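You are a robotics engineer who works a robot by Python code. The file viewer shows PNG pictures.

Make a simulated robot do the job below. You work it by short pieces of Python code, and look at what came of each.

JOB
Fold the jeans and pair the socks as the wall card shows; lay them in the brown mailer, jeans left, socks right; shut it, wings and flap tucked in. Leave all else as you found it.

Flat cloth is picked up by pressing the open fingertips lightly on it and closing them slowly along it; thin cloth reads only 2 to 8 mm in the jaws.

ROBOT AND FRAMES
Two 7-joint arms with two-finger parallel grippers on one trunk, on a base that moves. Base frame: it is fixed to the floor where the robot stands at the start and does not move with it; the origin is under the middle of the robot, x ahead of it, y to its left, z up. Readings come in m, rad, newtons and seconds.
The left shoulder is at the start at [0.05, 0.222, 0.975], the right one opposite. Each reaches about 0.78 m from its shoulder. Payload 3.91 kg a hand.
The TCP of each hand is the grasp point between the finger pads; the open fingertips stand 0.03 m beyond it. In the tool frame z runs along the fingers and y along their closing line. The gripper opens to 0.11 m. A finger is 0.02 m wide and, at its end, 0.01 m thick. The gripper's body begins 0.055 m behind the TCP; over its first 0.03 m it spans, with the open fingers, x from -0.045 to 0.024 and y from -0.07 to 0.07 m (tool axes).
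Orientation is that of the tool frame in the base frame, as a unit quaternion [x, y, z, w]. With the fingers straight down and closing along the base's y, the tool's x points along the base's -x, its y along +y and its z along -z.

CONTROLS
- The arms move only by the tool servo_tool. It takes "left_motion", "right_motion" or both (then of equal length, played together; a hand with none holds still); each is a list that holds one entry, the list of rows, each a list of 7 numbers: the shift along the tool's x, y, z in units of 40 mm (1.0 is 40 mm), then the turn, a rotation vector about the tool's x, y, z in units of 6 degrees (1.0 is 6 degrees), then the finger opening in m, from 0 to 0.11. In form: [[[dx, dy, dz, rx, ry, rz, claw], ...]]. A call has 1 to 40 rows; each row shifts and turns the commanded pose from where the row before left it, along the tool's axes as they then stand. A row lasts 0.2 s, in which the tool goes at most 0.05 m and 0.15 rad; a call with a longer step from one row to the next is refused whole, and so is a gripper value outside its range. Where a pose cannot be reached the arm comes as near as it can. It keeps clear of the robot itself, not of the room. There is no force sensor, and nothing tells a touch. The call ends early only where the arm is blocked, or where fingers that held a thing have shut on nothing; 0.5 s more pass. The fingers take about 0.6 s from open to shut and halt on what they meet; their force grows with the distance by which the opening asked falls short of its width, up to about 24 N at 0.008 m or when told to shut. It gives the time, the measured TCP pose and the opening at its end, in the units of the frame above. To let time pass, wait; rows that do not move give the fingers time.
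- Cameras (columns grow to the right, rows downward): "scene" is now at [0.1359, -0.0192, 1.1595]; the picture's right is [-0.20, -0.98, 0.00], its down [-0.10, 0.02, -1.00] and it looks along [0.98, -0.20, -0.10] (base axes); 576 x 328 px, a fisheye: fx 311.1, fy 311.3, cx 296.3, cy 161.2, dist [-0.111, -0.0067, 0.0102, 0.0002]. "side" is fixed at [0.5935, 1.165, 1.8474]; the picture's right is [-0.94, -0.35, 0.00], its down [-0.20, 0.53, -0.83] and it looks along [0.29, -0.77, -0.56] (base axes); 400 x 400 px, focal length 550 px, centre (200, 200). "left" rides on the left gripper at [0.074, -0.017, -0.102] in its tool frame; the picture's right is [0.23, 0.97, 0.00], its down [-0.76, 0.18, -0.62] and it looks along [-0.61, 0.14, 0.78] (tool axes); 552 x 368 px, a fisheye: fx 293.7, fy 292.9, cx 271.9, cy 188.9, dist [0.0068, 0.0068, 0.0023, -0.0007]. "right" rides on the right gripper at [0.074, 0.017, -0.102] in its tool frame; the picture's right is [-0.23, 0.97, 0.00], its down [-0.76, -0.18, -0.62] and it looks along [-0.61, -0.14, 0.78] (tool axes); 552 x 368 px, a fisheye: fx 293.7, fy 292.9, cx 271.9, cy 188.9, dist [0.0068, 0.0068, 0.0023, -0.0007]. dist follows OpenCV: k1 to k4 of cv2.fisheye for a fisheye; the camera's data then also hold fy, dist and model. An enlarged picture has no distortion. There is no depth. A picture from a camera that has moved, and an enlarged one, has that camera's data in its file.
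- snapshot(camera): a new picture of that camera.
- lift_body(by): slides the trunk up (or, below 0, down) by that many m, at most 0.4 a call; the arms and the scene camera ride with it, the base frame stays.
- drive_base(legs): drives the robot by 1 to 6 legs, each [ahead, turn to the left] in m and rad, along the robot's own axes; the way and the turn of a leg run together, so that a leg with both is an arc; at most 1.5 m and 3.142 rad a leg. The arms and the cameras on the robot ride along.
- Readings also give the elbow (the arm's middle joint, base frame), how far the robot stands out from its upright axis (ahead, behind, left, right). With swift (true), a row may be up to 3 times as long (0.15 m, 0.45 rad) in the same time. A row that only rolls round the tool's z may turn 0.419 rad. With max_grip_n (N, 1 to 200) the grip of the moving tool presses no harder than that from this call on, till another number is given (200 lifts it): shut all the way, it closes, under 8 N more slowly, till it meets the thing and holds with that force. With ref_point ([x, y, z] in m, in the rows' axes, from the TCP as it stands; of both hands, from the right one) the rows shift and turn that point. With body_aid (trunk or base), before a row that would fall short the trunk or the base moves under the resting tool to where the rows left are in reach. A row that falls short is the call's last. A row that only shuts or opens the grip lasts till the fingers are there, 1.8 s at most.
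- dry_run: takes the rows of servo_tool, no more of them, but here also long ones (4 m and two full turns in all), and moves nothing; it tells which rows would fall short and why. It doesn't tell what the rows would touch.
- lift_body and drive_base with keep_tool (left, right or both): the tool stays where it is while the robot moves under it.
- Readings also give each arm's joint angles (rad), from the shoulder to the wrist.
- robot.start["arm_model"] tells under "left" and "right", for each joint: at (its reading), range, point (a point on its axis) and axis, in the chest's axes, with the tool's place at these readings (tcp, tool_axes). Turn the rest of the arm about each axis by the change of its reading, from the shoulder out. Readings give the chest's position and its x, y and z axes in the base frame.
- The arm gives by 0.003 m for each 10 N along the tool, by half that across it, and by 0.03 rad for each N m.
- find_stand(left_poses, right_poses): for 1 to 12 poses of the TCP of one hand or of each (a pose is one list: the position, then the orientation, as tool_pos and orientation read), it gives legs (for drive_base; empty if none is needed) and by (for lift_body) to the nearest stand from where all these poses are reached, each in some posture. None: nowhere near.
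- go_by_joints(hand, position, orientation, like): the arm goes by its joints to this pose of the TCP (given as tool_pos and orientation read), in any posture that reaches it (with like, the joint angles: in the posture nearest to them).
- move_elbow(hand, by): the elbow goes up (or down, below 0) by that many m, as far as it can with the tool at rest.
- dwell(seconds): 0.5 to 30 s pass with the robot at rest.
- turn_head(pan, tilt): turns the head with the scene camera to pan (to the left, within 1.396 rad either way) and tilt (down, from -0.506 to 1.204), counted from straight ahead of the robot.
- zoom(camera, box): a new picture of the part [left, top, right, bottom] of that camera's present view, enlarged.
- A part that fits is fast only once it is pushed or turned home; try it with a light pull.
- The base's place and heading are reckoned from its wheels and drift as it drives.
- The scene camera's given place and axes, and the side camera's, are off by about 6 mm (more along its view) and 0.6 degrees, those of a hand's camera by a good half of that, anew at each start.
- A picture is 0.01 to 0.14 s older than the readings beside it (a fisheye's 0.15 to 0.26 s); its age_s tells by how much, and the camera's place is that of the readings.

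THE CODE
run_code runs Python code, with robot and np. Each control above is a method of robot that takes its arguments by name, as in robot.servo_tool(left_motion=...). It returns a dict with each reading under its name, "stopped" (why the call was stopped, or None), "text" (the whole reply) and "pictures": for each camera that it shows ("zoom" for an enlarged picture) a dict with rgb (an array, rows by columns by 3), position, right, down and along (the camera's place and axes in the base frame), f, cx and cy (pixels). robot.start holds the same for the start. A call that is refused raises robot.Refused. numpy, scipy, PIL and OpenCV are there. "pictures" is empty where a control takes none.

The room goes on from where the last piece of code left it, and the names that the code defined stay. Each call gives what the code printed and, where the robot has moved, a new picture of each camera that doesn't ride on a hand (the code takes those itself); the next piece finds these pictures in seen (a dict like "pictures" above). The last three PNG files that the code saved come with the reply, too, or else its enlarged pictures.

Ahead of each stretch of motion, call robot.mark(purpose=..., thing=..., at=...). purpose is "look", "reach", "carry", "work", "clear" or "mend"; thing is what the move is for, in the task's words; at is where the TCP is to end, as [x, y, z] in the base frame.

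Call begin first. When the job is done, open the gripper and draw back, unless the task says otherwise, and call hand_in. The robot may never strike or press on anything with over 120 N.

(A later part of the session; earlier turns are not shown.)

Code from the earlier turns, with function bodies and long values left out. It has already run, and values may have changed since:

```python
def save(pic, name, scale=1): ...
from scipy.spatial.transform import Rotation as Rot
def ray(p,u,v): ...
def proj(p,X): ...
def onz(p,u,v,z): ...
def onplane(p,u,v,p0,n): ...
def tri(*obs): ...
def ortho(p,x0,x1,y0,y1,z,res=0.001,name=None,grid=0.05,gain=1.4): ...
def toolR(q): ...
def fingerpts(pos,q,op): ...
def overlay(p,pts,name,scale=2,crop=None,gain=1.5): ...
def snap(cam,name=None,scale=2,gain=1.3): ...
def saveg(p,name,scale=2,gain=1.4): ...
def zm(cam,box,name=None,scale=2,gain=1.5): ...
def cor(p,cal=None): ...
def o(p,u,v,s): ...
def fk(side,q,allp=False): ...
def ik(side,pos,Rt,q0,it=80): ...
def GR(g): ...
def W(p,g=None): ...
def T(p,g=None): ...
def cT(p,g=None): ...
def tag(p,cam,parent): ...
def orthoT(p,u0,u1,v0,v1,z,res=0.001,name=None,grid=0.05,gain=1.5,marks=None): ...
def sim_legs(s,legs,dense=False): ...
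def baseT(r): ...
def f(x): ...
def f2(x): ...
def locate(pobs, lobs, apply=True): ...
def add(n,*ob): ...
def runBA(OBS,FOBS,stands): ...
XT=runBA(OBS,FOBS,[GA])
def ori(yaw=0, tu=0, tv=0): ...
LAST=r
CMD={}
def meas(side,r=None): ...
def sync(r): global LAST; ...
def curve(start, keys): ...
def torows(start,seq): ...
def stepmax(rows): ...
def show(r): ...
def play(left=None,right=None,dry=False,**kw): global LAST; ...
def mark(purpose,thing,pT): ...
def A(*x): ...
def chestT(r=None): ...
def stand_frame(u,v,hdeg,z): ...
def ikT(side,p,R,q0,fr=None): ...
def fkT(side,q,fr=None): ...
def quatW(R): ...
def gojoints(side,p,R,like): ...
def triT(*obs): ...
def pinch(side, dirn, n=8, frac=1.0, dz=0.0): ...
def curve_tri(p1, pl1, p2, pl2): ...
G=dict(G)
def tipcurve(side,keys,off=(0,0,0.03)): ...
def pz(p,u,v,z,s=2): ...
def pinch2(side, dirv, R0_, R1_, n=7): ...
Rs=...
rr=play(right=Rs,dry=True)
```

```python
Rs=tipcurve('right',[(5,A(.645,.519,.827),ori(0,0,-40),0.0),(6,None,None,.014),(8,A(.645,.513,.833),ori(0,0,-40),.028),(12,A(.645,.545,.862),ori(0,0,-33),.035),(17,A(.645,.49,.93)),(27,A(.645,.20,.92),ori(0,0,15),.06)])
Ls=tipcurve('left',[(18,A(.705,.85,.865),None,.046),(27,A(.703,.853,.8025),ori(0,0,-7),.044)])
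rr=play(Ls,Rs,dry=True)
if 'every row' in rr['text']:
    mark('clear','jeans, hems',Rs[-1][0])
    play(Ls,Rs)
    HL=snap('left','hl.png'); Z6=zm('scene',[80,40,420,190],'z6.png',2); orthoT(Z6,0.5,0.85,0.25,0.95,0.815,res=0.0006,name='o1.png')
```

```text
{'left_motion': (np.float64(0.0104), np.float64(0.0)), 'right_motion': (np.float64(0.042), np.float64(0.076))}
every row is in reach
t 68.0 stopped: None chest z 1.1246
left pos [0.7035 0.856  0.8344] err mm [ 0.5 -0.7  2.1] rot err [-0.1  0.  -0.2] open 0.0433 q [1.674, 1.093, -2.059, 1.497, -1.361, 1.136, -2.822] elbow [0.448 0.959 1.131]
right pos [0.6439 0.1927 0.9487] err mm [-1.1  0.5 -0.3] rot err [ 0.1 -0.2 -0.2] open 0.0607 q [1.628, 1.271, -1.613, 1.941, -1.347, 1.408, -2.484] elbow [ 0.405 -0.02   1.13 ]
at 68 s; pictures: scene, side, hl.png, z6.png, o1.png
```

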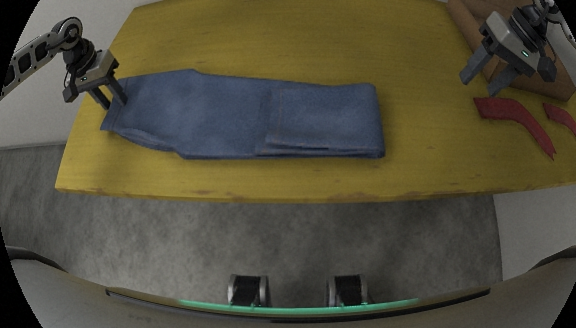

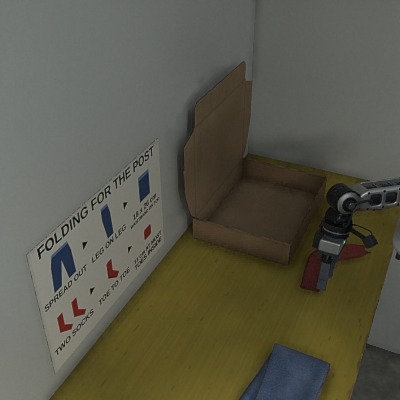

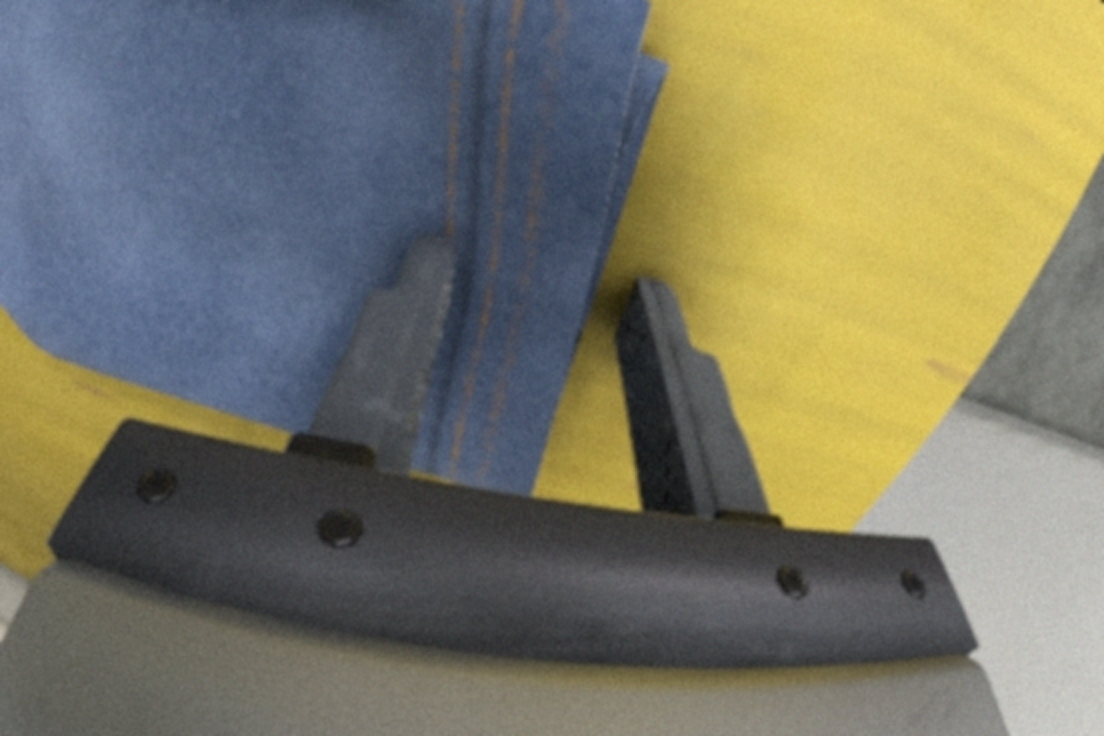

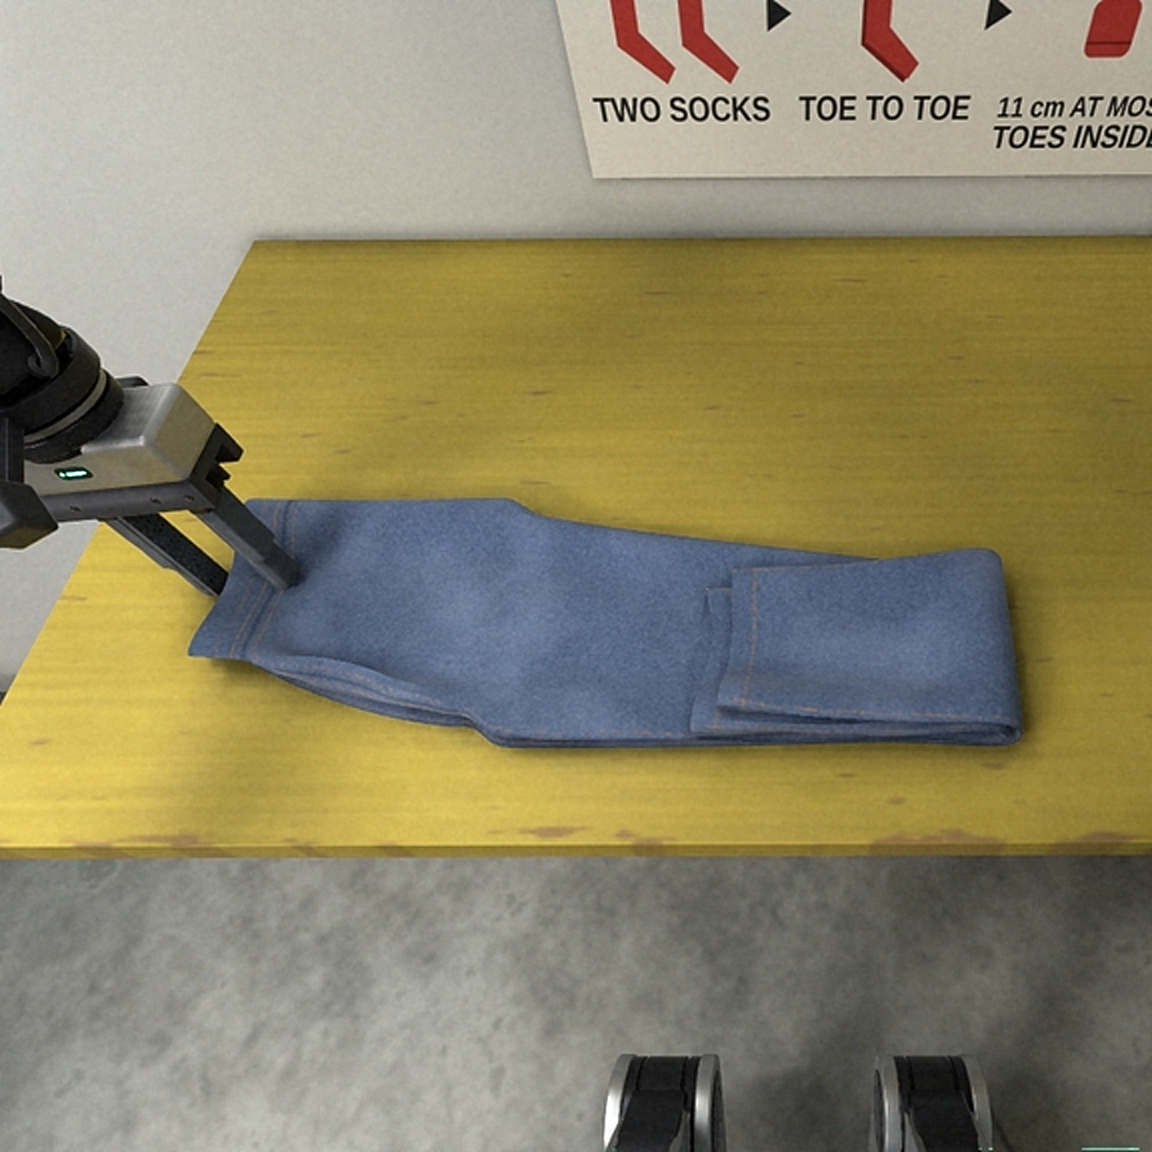

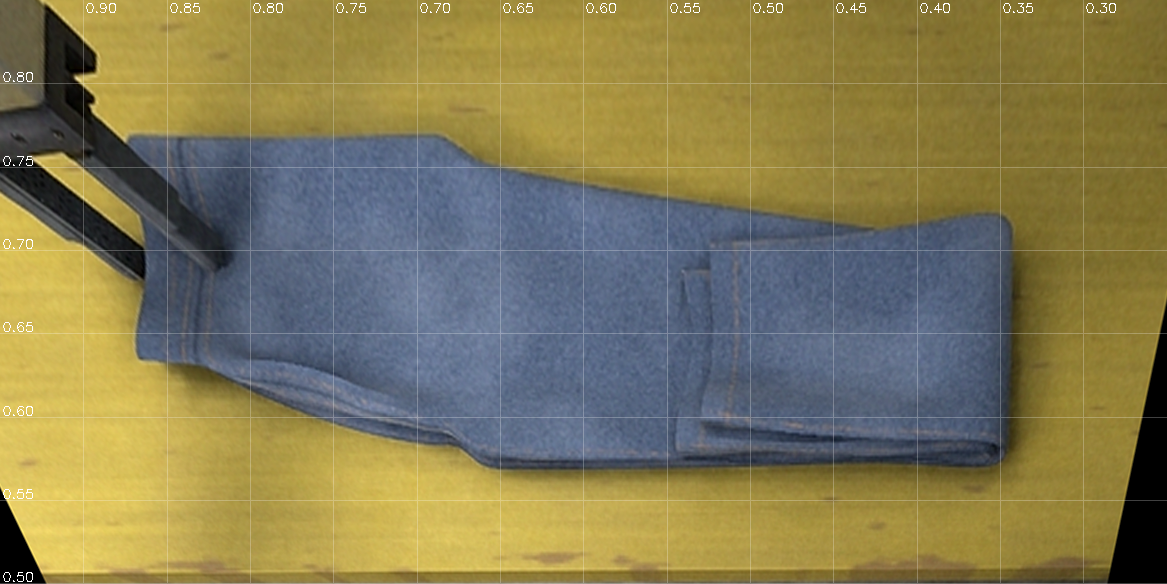

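```python
mark('work','jeans, waistband',A(.70,.81,.895))
s1=pinch2('left',[0,-1,0],ori(0,0,-7),ori(0,0,-13))
play(left=s1)
HL=snap('left','hl0.png')
if LAST['left_opening']>0.004:
    play(left=tipcurve('left',[(7,A(.703,.803,.868),ori(0,0,-20))]))
    HL=snap('left','hl.png'); Z6=zm('scene',[60,30,200,170],'z6.png',2)
```

```text
t 70.3 stopped: None chest z 1.1246
left pos [0.7034 0.8435 0.8359] err mm [0.4 0.7 2.6] rot err [ 0.  -0.4 -0. ] open 0.0129 q [1.641, 1.108, -2.018, 1.491, -1.271, 1.115, -2.88] elbow [0.444 0.962 1.126]
right pos [0.644  0.193  0.9487] err mm [-1.   0.8 -0.3] rot err [-0.  -0.3 -0.2] open 0.0607 q [1.628, 1.271, -1.613, 1.941, -1.347, 1.41, -2.482] elbow [ 0.406 -0.02   1.13 ]
t 72.2 stopped: None chest z 1.1246
left pos [0.7026 0.8128 0.8967] err mm [-0.4 -0.4  0.5] rot err [-0.  -0.3  0.2] open 0.0126 q [1.714, 1.147, -1.925, 1.559, -1.168, 1.225, -2.845] elbow [0.435 0.967 1.138]
right pos [0.6442 0.1931 0.9487] err mm [-0.8  0.8 -0.3] rot err [-0.  -0.3 -0.2] open 0.0607 q [1.628, 1.271, -1.613, 1.941, -1.347, 1.41, -2.482] elbow [ 0.406 -0.02   1.13 ]
at 73 s; pictures: scene, side, hl0.png, hl.png, z6.png
```

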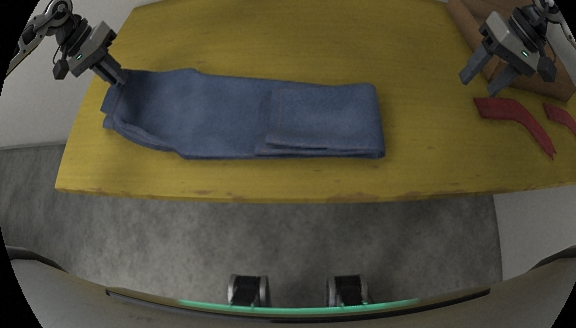

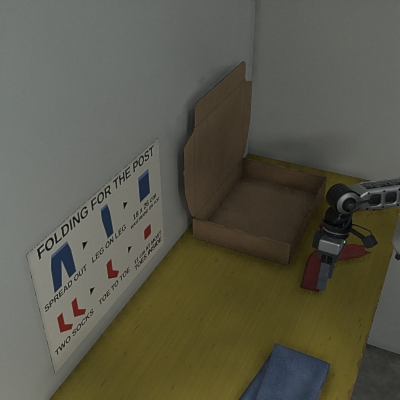

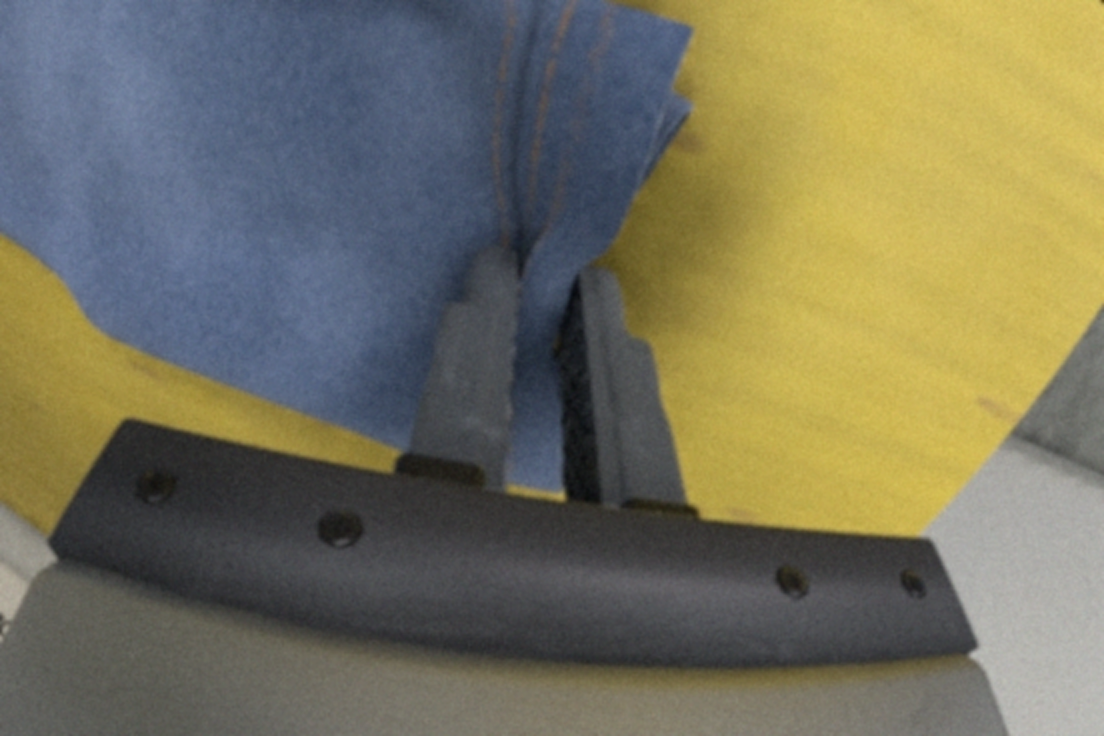

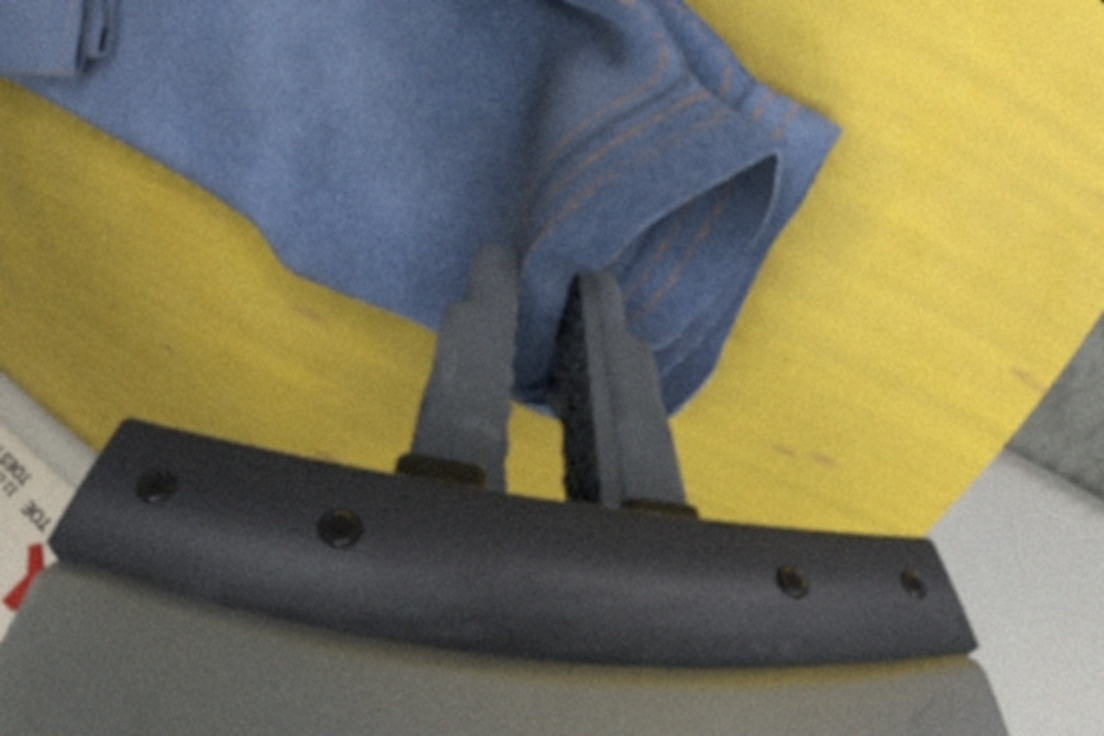

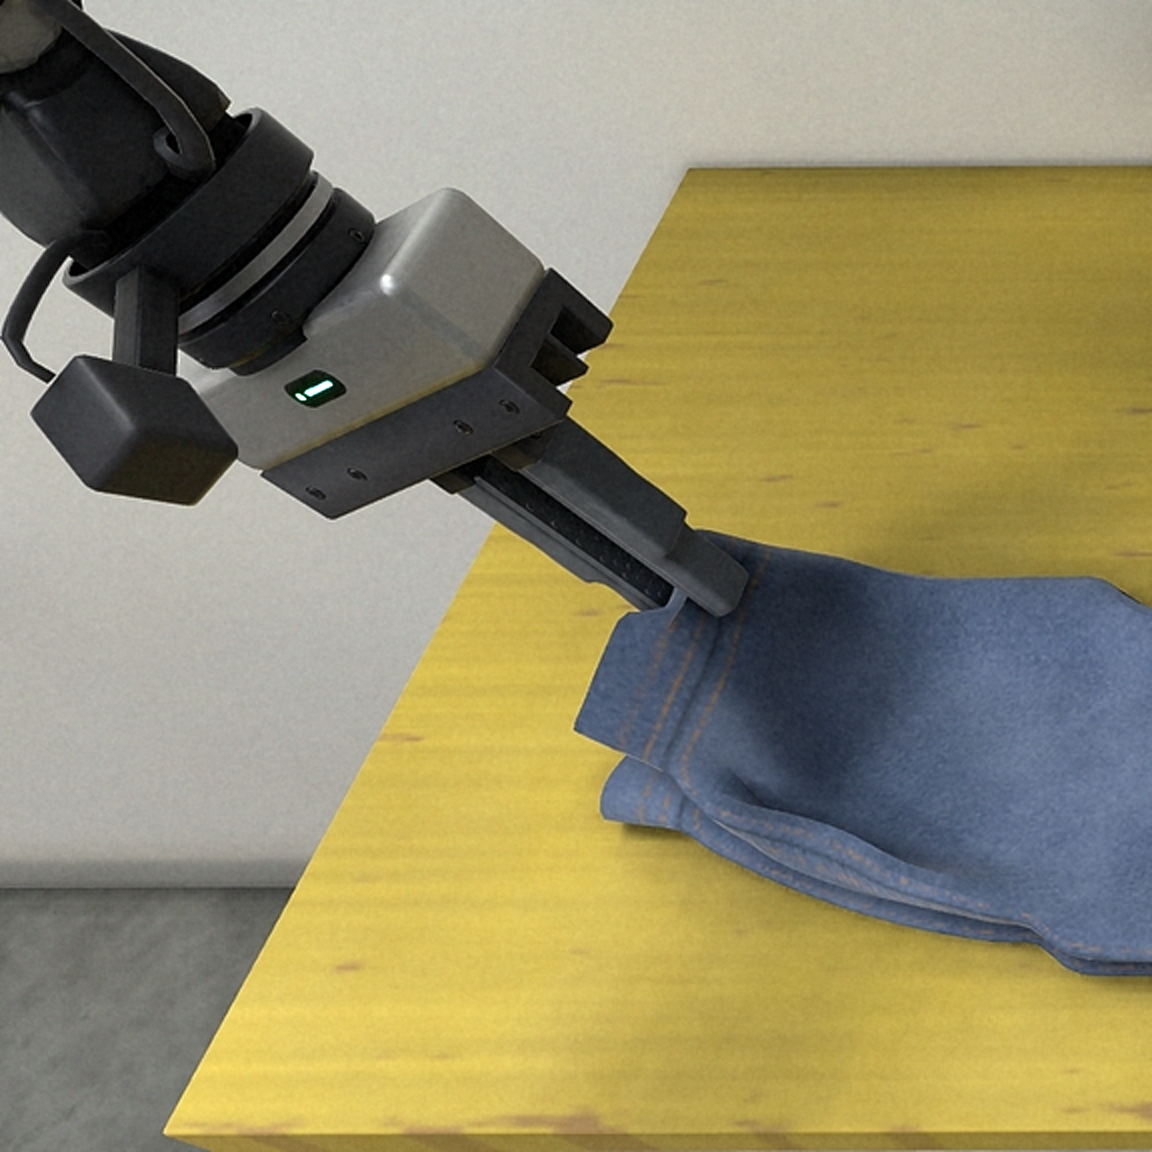

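```python
mark('mend','jeans, waistband',A(.703,.842,.833))
Ls=tipcurve('left',[(6,A(.703,.838,.820),ori(0,0,-10),0.0),(7,None,None,.022),(10,A(.703,.842,.828),None,.06),(13,A(.703,.841,.824),ori(0,0,-4.5),.076)])
play(left=Ls)
HL=snap('left','hl.png'); Z6=zm('scene',[60,30,200,170],'z6.png',2)
```

```text
t 75.5 stopped: None chest z 1.1247
left pos [0.7033 0.8428 0.8537] err mm [ 0.3 -0.6 -0.2] rot err [ 0.1 -0.1 -0. ] open 0.0759 q [1.73, 1.082, -2.061, 1.567, -1.415, 1.189, -2.717] elbow [0.451 0.957 1.14 ]
right pos [0.6442 0.1931 0.9486] err mm [-0.8  0.8 -0.4] rot err [-0.  -0.3 -0.2] open 0.0607 q [1.628, 1.271, -1.613, 1.941, -1.347, 1.41, -2.482] elbow [ 0.406 -0.02   1.13 ]
at 76 s; pictures: scene, side, hl.png, z6.png
```

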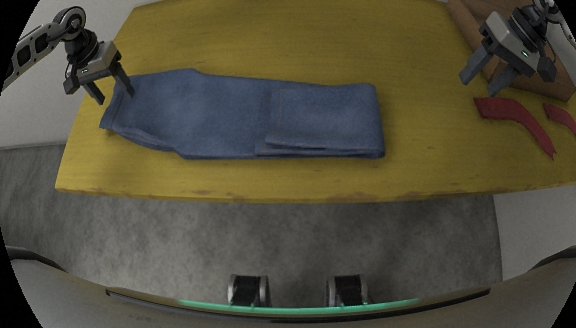

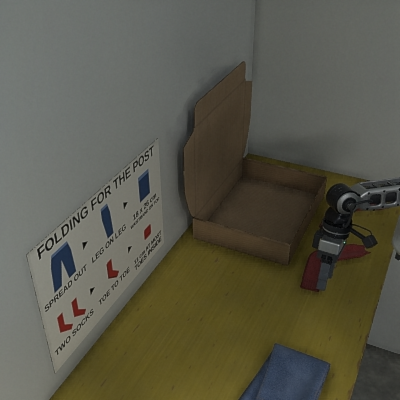

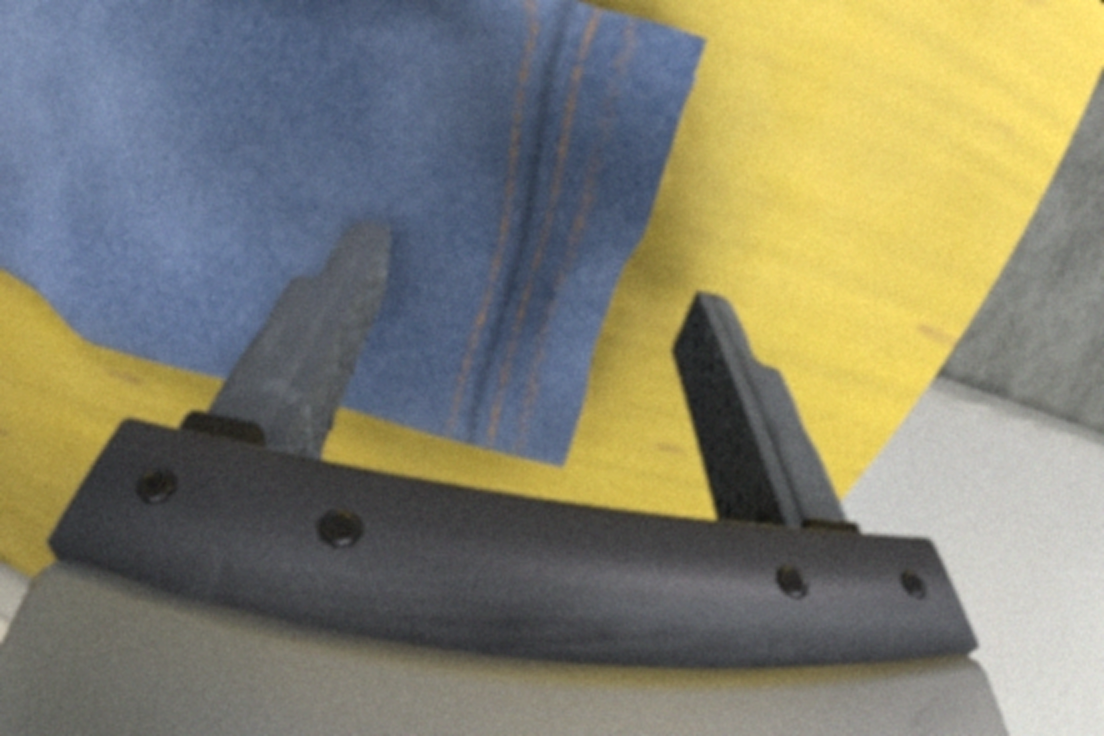

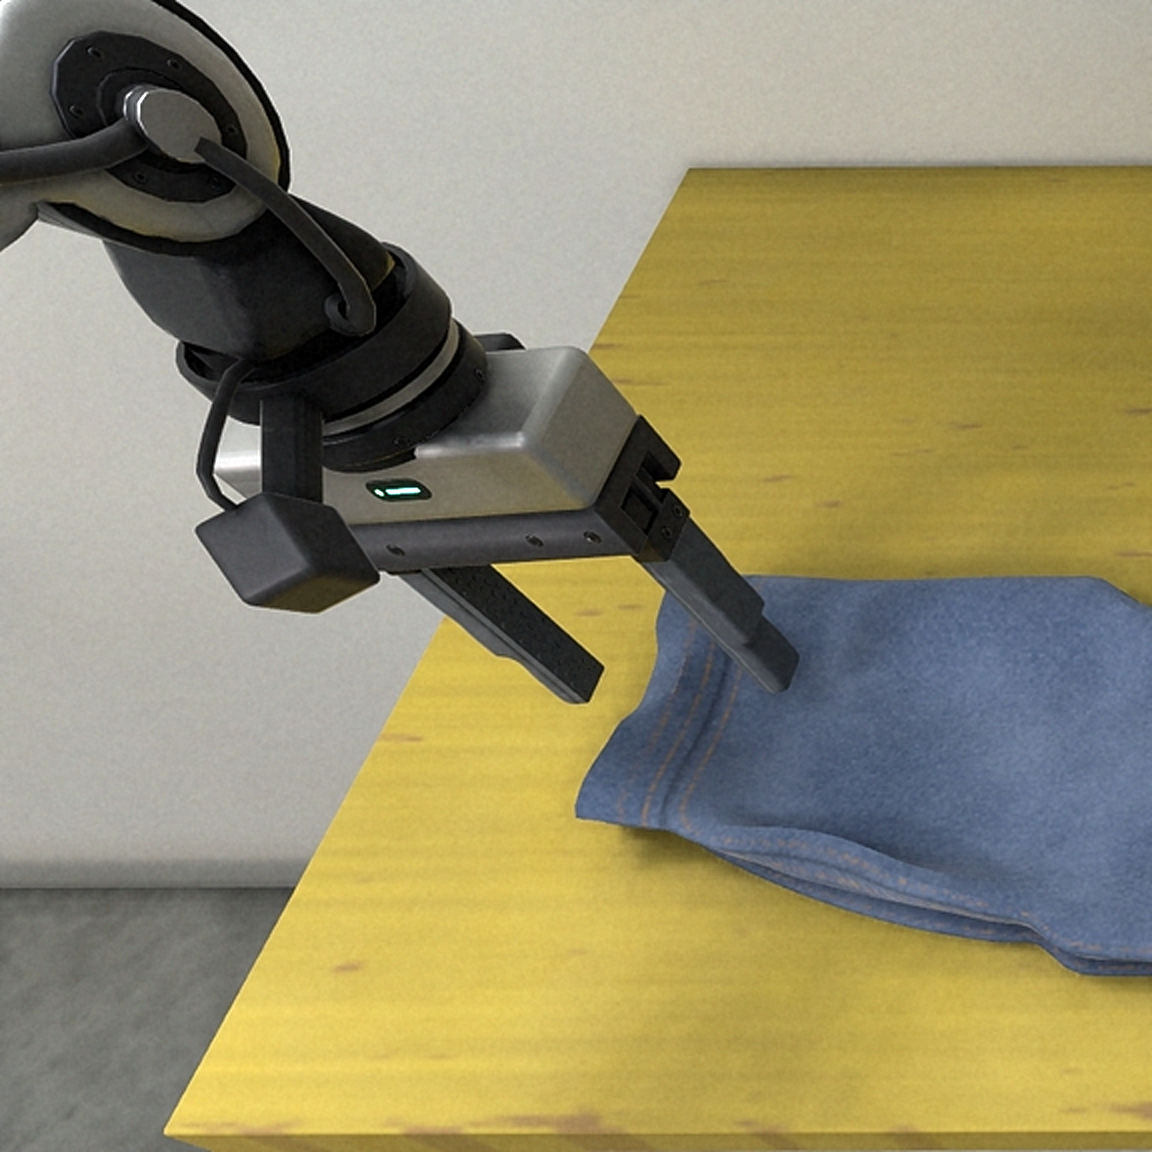

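```python
def pinch3(side,start,dirv,rotf,thick,n=10,end=0.016,tmax=15):
    # anchor finger (toward dirv) rests on cloth of given thickness; the other tip slides on the table
    p,R,op=start; s=np.sign(R.apply([0,1,0])@np.array(dirv,float))
    anchor=p+R.apply([0,s*op/2,0.03]); seq=[]
    for o_ in list(np.linspace(op,end,n+1)[1:])+[0.0]:
        w=max(o_,end-0.003); Q=rotf(min(tmax,np.degrees(np.arcsin(thick/(w+0.008)))))
        seq.append((anchor-Q.apply([0,s*w/2,0.03]),Q,float(o_)))
    return seq+[seq[-1]]*2
s0=tipcurve('left',[(5,A(.703,.841,.802),ori(0,0,-5.2))])
s1=pinch3('left',s0[-1],[0,-1,0],lambda a:ori(0,0,-a),0.0075)
play(left=s0+[s0[-1]]+s1)
HL=snap('left','hl.png'); Z6=zm('scene',[60,30,200,170],'z6.png',2)
```

```text
t 79.4 stopped: None chest z 1.1247
left pos [0.7045 0.817  0.8376] err mm [ 1.5 -0.2  4.9] rot err [-0.3 -0.3 -0.1] open 0.0085 q [1.618, 1.087, -1.986, 1.518, -1.255, 1.101, -2.841] elbow [0.45  0.958 1.124]
right pos [0.6437 0.1928 0.9487] err mm [-1.3  0.6 -0.3] rot err [-0.  -0.3 -0.2] open 0.0607 q [1.628, 1.271, -1.613, 1.941, -1.347, 1.41, -2.482] elbow [ 0.406 -0.02   1.13 ]
at 79 s; pictures: scene, side, hl.png, z6.png
```

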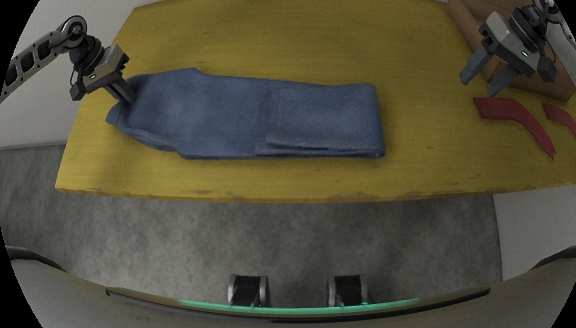

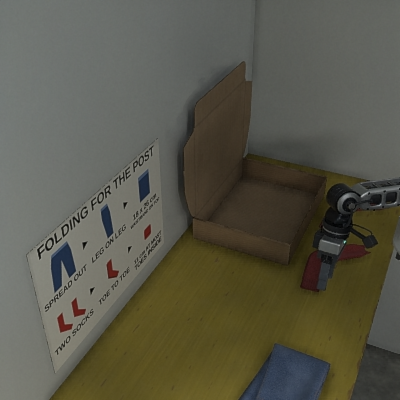

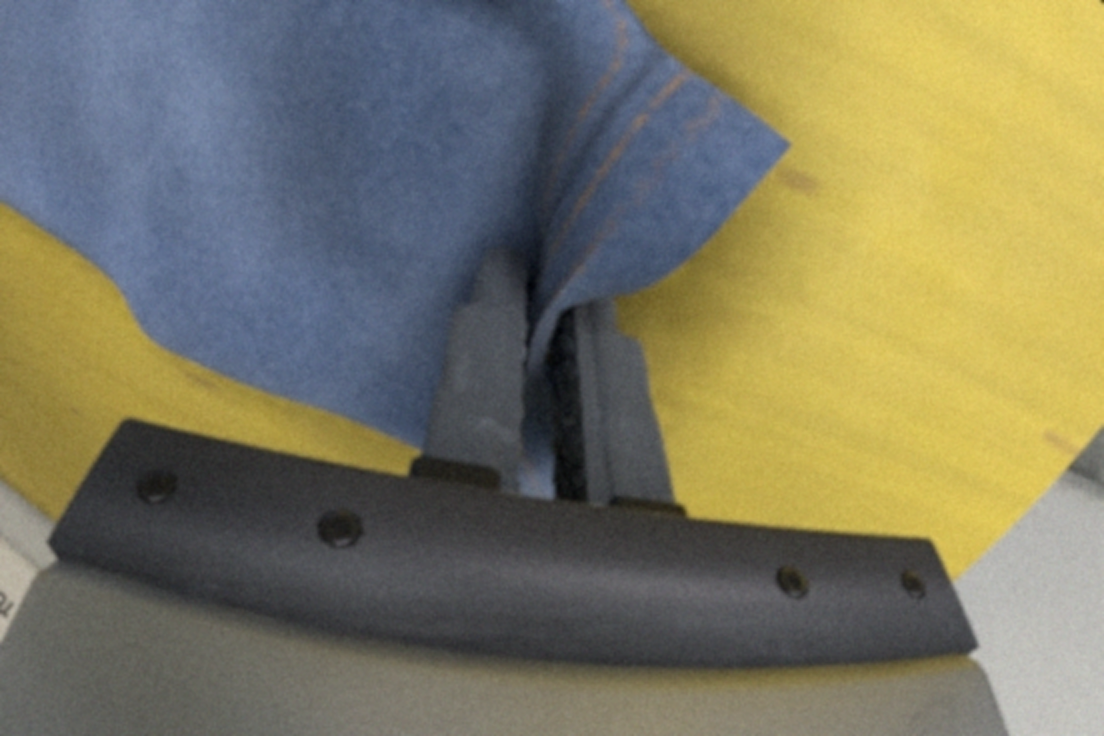

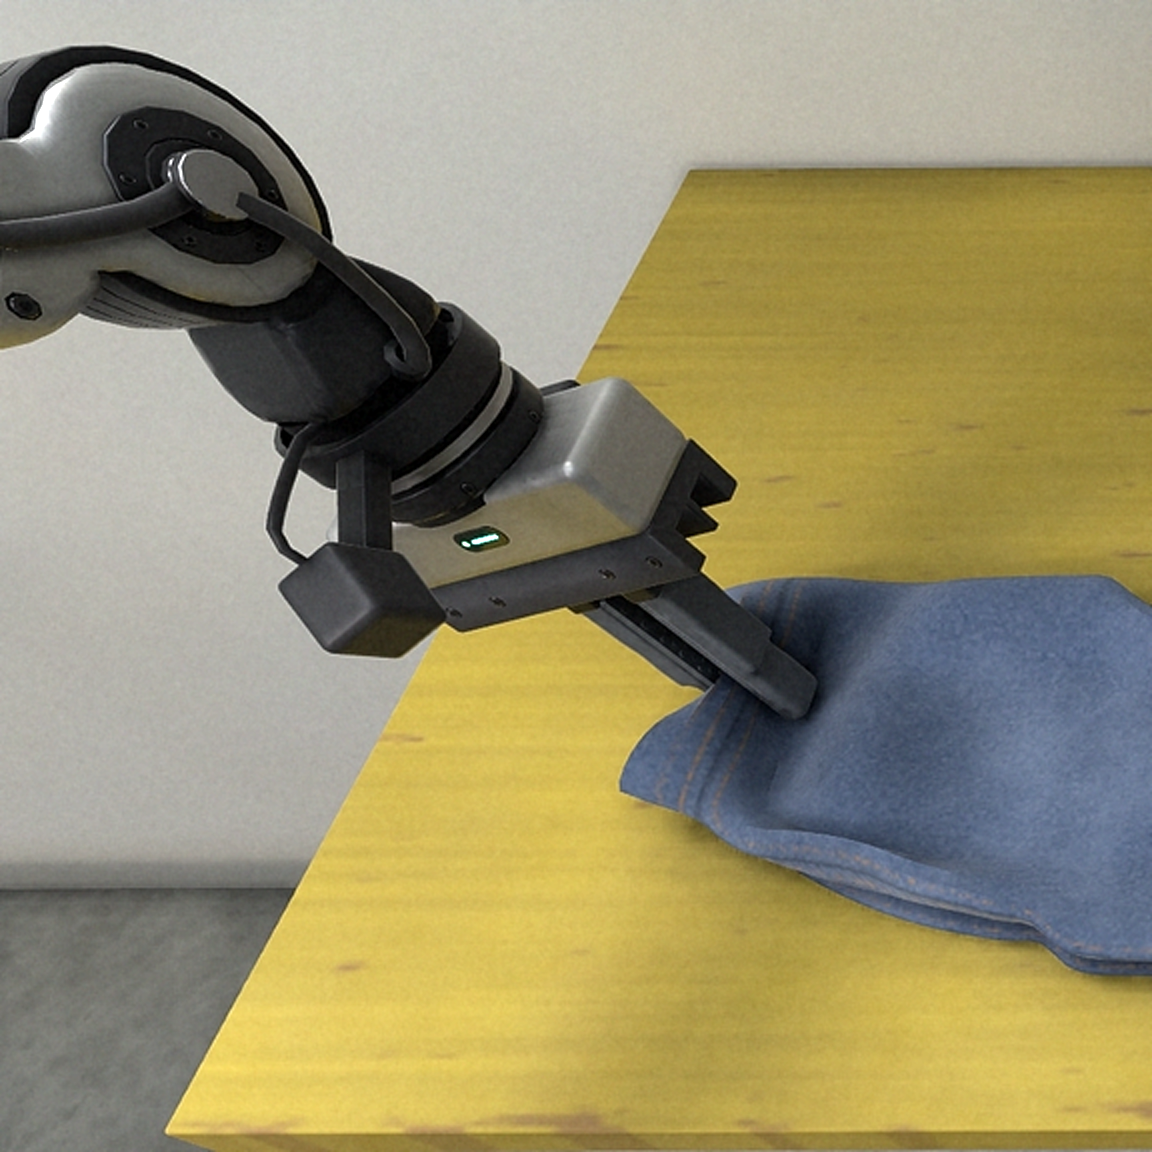

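```python
mark('work','jeans, fold the waistband over',A(.695,.37,.87))
play(left=tipcurve('left',[(7,A(.703,.785,.868),ori(0,0,-20))]))
HL=snap('left','hl.png'); Z6=zm('scene',[60,30,200,170],'z6.png',2)
```

```text
t 81.3 stopped: None chest z 1.1249
left pos [0.7026 0.7948 0.8966] err mm [-0.4 -0.5  0.4] rot err [ 0.1 -0.1 -0.2] open 0.0063 q [1.733, 1.121, -1.951, 1.592, -1.168, 1.199, -2.8] elbow [0.441 0.962 1.141]
right pos [0.6442 0.1931 0.9487] err mm [-0.8  0.8 -0.3] rot err [-0.  -0.3 -0.2] open 0.0607 q [1.628, 1.271, -1.613, 1.941, -1.347, 1.41, -2.482] elbow [ 0.406 -0.02   1.13 ]
at 81 s; pictures: scene, side, hl.png, z6.png
```

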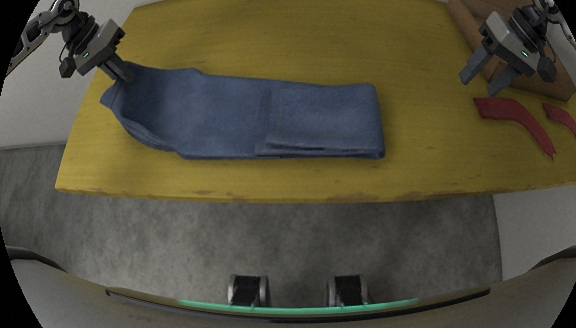

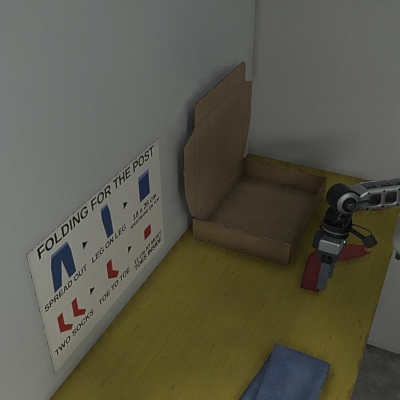

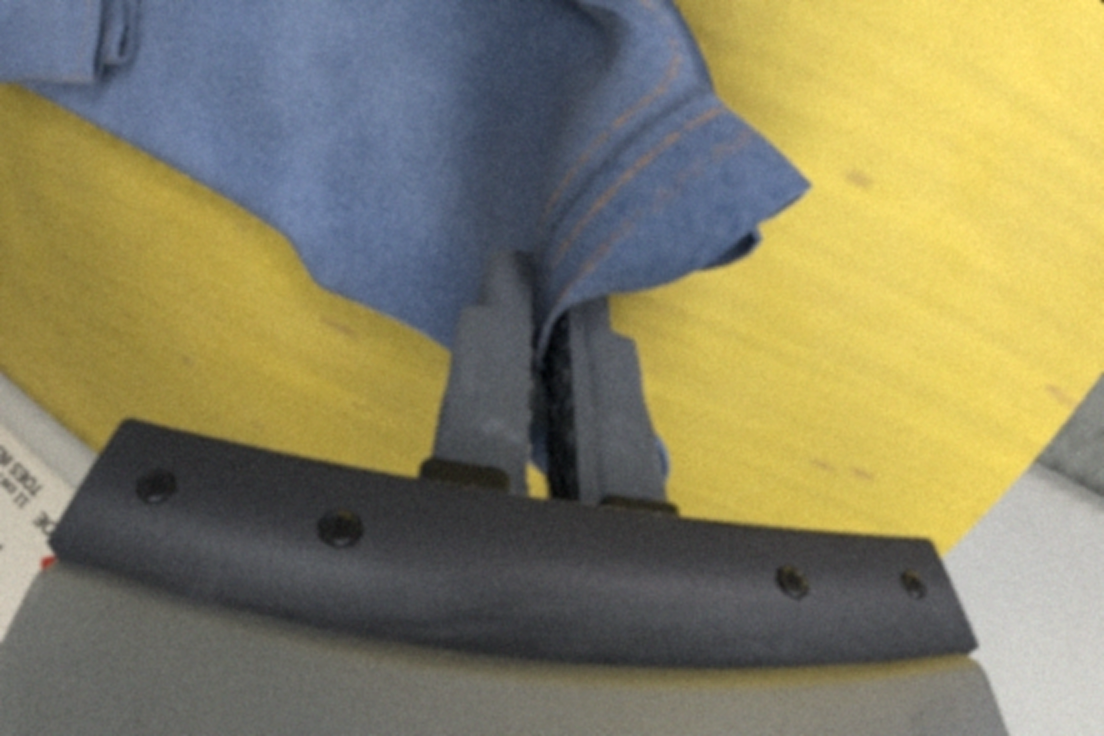

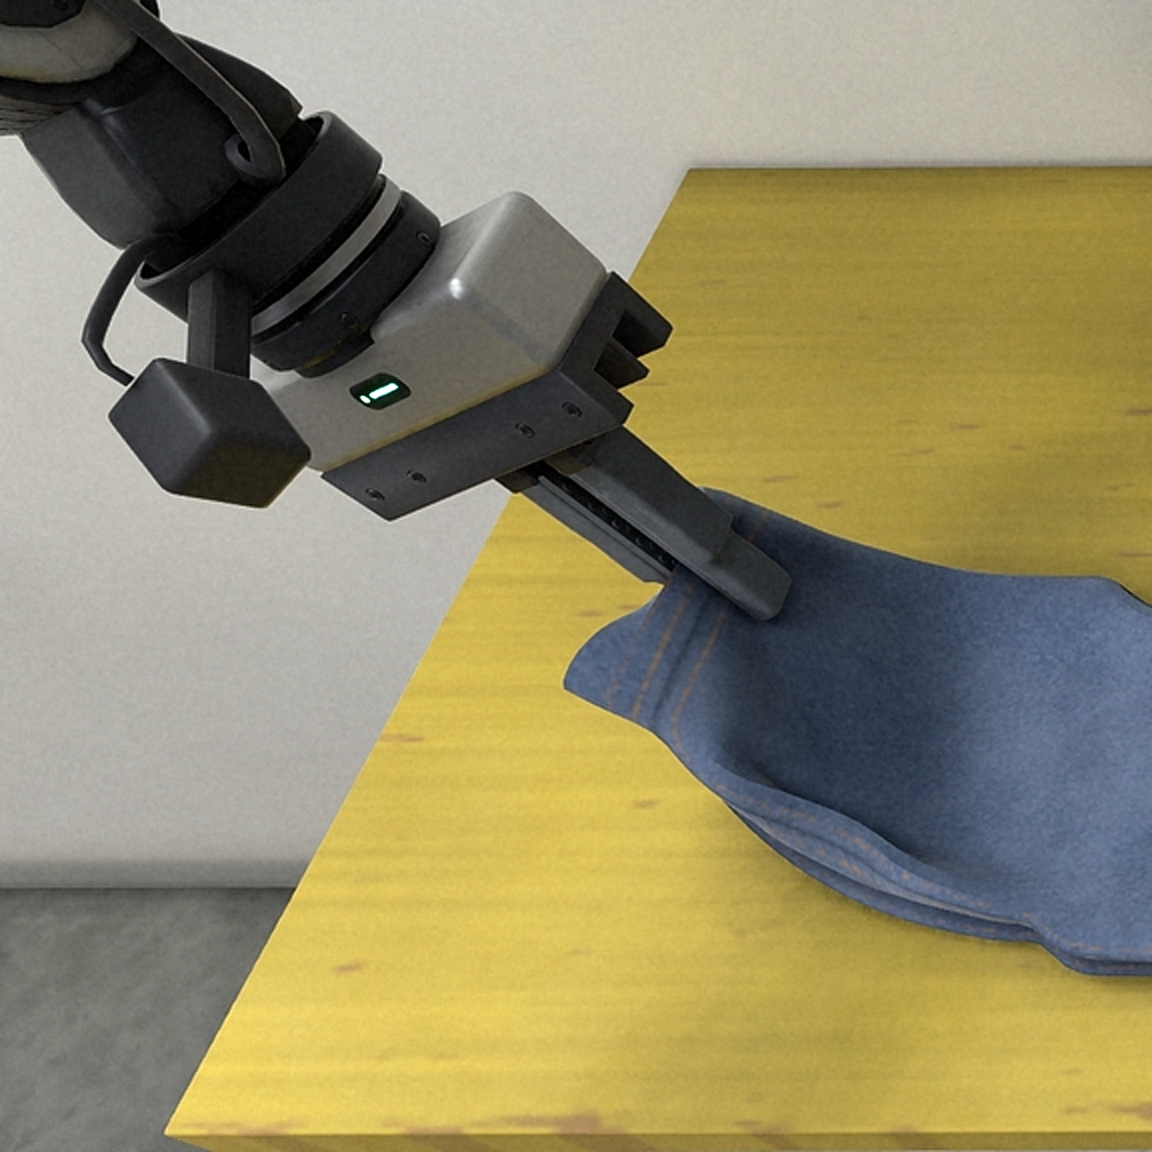

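```python
def waistkeys(tv): return [(4,A(.702,.735,.935),ori(0,0,-17)),(9,A(.700,.61,.995),ori(0,0,-2)),(14,A(.697,.485,.968),ori(0,0,tv*.55)),(18,A(.695,.415,.905),ori(0,0,tv*.9)),(22,A(.694,.39,.852),ori(0,0,tv))]
for tv in (40,25,15):
    play(left=tipcurve('left',waistkeys(tv)),dry=True)
b=baseT(LAST)
for h in (-20,-30):
    fr=stand_frame(b[0],b[1],h,1.125); q=np.array(LAST['left_joint angles'])
    out=[]
    for p,R,_ in [CMD['left']]+tipcurve('left',waistkeys(40)):
        q,e=ikT('left',p,R,q,fr); out.append(e)
        if len(out) in (1,23): print(h,q)
    print(max(out))
```

```text
{'left_motion': (np.float64(0.0323), np.float64(0.092))}
left hand would fall short: row 17, 18, 19, 20, 21, 22 (row 17: joint 2, 6 at its end (1 is at the shoulder); short by 0.005 m and 0.017 rad; no clear posture reaches the last pose from here; it does with the tool turned by [-0.524, 0.052, 0.0] rad about the base axes; with body_aid the robot looks for a place from which the rows are in reach)
{'left_motion': (np.float64(0.0324), np.float64(0.063))}
left hand would fall short: row 20, 21, 22 (row 20: joint 2 at its end (1 is at the shoulder); short by 0.005 m and 0.0 rad; no clear posture reaches the last pose from here; it does with the base 0.1 m ahead and 0.0 to the left; it does with the tool turned by [-0.262, 0.017, 0.0] rad about the base axes; with body_aid the robot looks for a place from which the rows are in reach)
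{'left_motion': (np.float64(0.0324), np.float64(0.062))}
every row is in reach
-20 [ 1.8477  1.7756 -1.965   1.8455 -1.3327  1.3288 -2.7635]
-20 [ 1.5785 -0.1642 -2.045   0.9161 -1.3966  1.8892 -1.7686]
0.00019161055948058704
-30 [ 1.849   2.0959 -1.8798  1.9057 -1.3937  1.435  -2.8108]
-30 [ 1.5393  0.1527 -1.897   1.2025 -1.4831  1.9491 -1.5782]
0.0001900430343020957
at 81 s; pictures: scene, side
```

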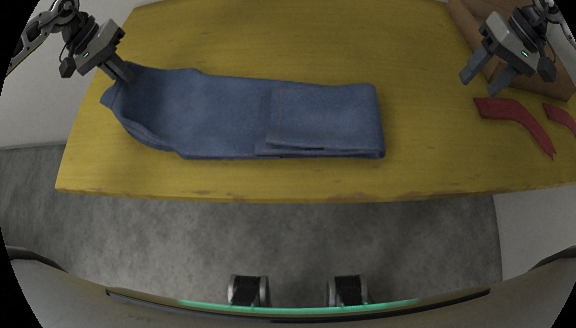

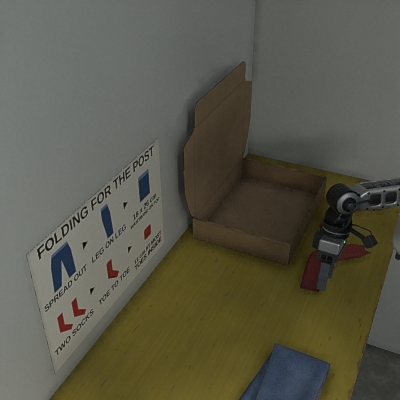

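```python
play(left=tipcurve('left',[(5,A(.702,.725,.94),ori(0,0,-16)),(11,A(.700,.61,.995),ori(0,0,-2))]))
r=robot.drive_base(legs=[[0.0,float(np.radians(-22))]],keep_tool='left'); G=dict(G); sync(r); show(r); print(baseT(r))
S6=snap('scene','s6.png'); orthoT(S6,0.45,1.15,-0.3,1.0,0.80,res=0.001,name='o1.png');
```

```text
t 83.8 stopped: None chest z 1.1249
left pos [0.6996 0.6107 1.0253] err mm [-0.4 -0.3  0.3] rot err [-0.1  0.   0.1] open 0.0063 q [2.025, 0.585, -1.885, 1.674, -1.182, 1.454, -2.131] elbow [0.531 0.852 1.233]
right pos [0.6443 0.1932 0.9485] err mm [-0.7  0.9 -0.5] rot err [-0.  -0.3 -0.2] open 0.0607 q [1.628, 1.271, -1.613, 1.941, -1.347, 1.408, -2.482] elbow [ 0.406 -0.02   1.13 ]
t 87.9 stopped: None chest z 1.1249
left pos [0.6976 0.6177 1.0253] err mm [0. 0. 0.] rot err [0. 0. 0.] open 0.0063 q [2.182, 1.197, -1.96, 2.049, -1.288, 1.599, -1.95] elbow [0.57  0.883 1.191]
right pos [0.5134 0.0678 0.9485] err mm [0. 0. 0.] rot err [0. 0. 0.] open 0.0607 q [1.616, 1.269, -1.6, 1.932, -1.344, 1.417, -2.487] elbow [ 0.214 -0.044  1.129]
[ 0.2452  0.4789 -0.3634]
at 88 s; pictures: scene, side, s6.png, o1.png
```

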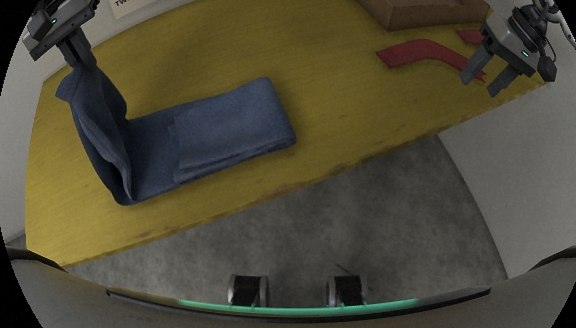

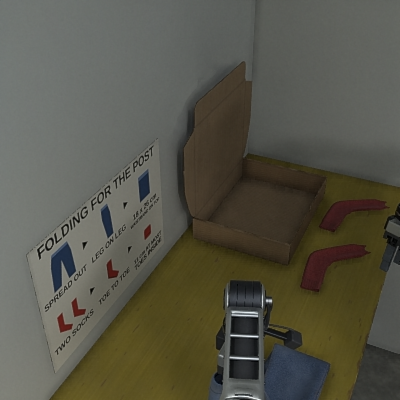

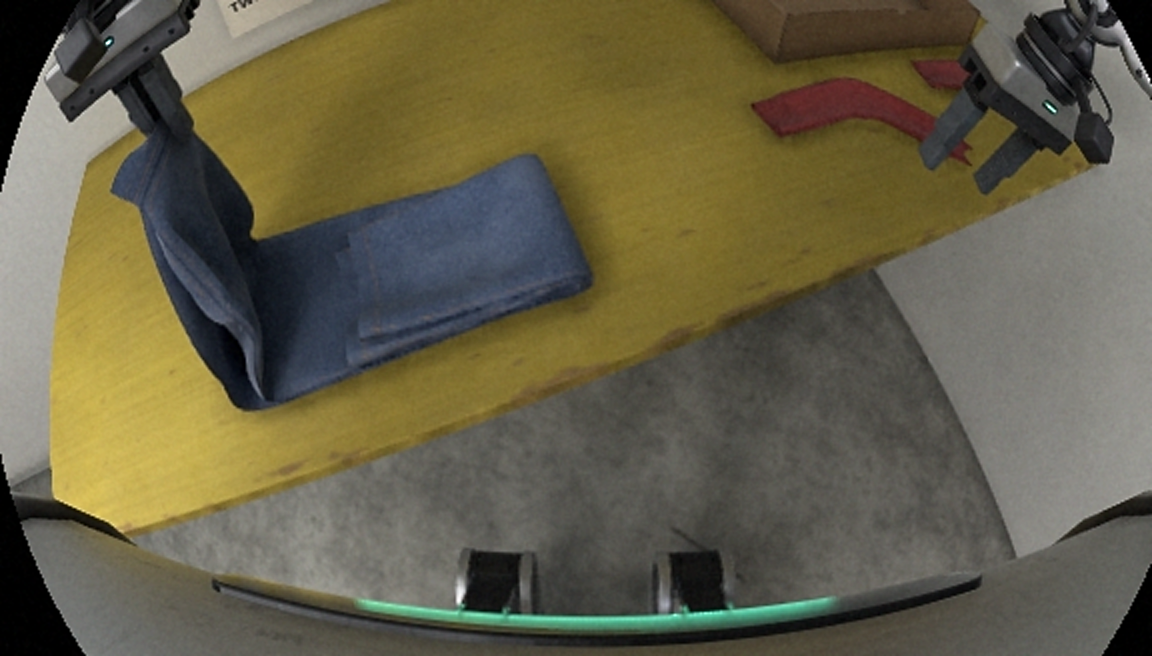

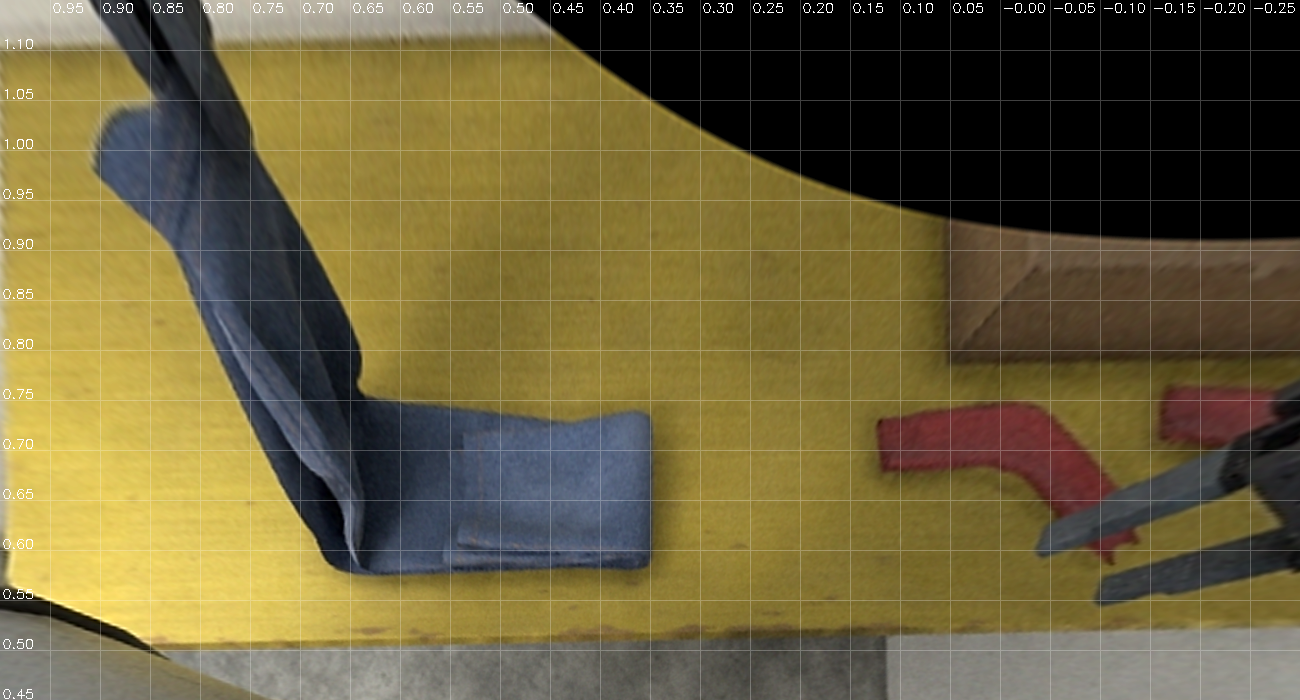

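```python
def relocate(pobs,lobs=[]):
    global CMD
    old={s:(W(c[0]),Rot.from_matrix(GR(G))*c[1],c[2]) for s,c in CMD.items()}
    locate(pobs,lobs)
    for s,c in old.items(): CMD[s]=(T(c[0]),Rot.from_matrix(GR(G).T)*c[1],c[2])
    print('base',baseT(LAST))
relocate([(S6,779/2,62/2,XT['FLbot']),(S6,752/2,104/2,XT['sock1 cuff far']),(S6,87/2,165/2,XT['tabBL']),(S6,231/2,38/2,XT['cardBL'])])
print(CMD['left'][0],CMD['left'][1].as_euler('xyz',degrees=True))
Ls=tipcurve('left',[(7,A(.697,.49,.970),ori(0,0,22)),(12,A(.694,.42,.908),ori(0,0,35)),(17,A(.692,.395,.855),ori(0,0,40))])
rr=play(left=Ls,dry=True)
if 'every row' in rr['text']:
    play(left=Ls)
    HL=snap('left','hl.png'); Z6=zm('scene',[110,40,330,220],'z6.png',2); orthoT(Z6,0.5,0.85,0.25,0.75,0.82,res=0.0005,name='o1.png')
```

```text
th -3.8050432038561577 t [ 0.033  -0.0171] res mm [-1.1 -5.1 -1.7  1.2 -1.2  0.6  4.   3.3]
base [ 0.2443  0.4804 -0.3826]
[0.6993 0.6105 1.0253] [-177.8327    0.3117  179.4542]
{'left_motion': (np.float64(0.0256), np.float64(0.08))}
every row is in reach
t 92.1 stopped: None chest z 1.1243
left pos [0.6921 0.3759 0.8784] err mm [0.1 0.2 0.4] rot err [-0.1 -0.2  0.1] open 0.0063 q [1.648, -0.106, -2.126, 1.019, -1.293, 1.833, -1.724] elbow [0.63  0.513 1.136]
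right pos [0.5048 0.0644 0.9485] err mm [0.2 0.1 0. ] rot err [ 0. -0.  0.] open 0.0607 q [1.618, 1.267, -1.599, 1.932, -1.344, 1.419, -2.487] elbow [ 0.203 -0.041  1.129]
at 92 s; pictures: scene, side, hl.png, z6.png, o1.png
```

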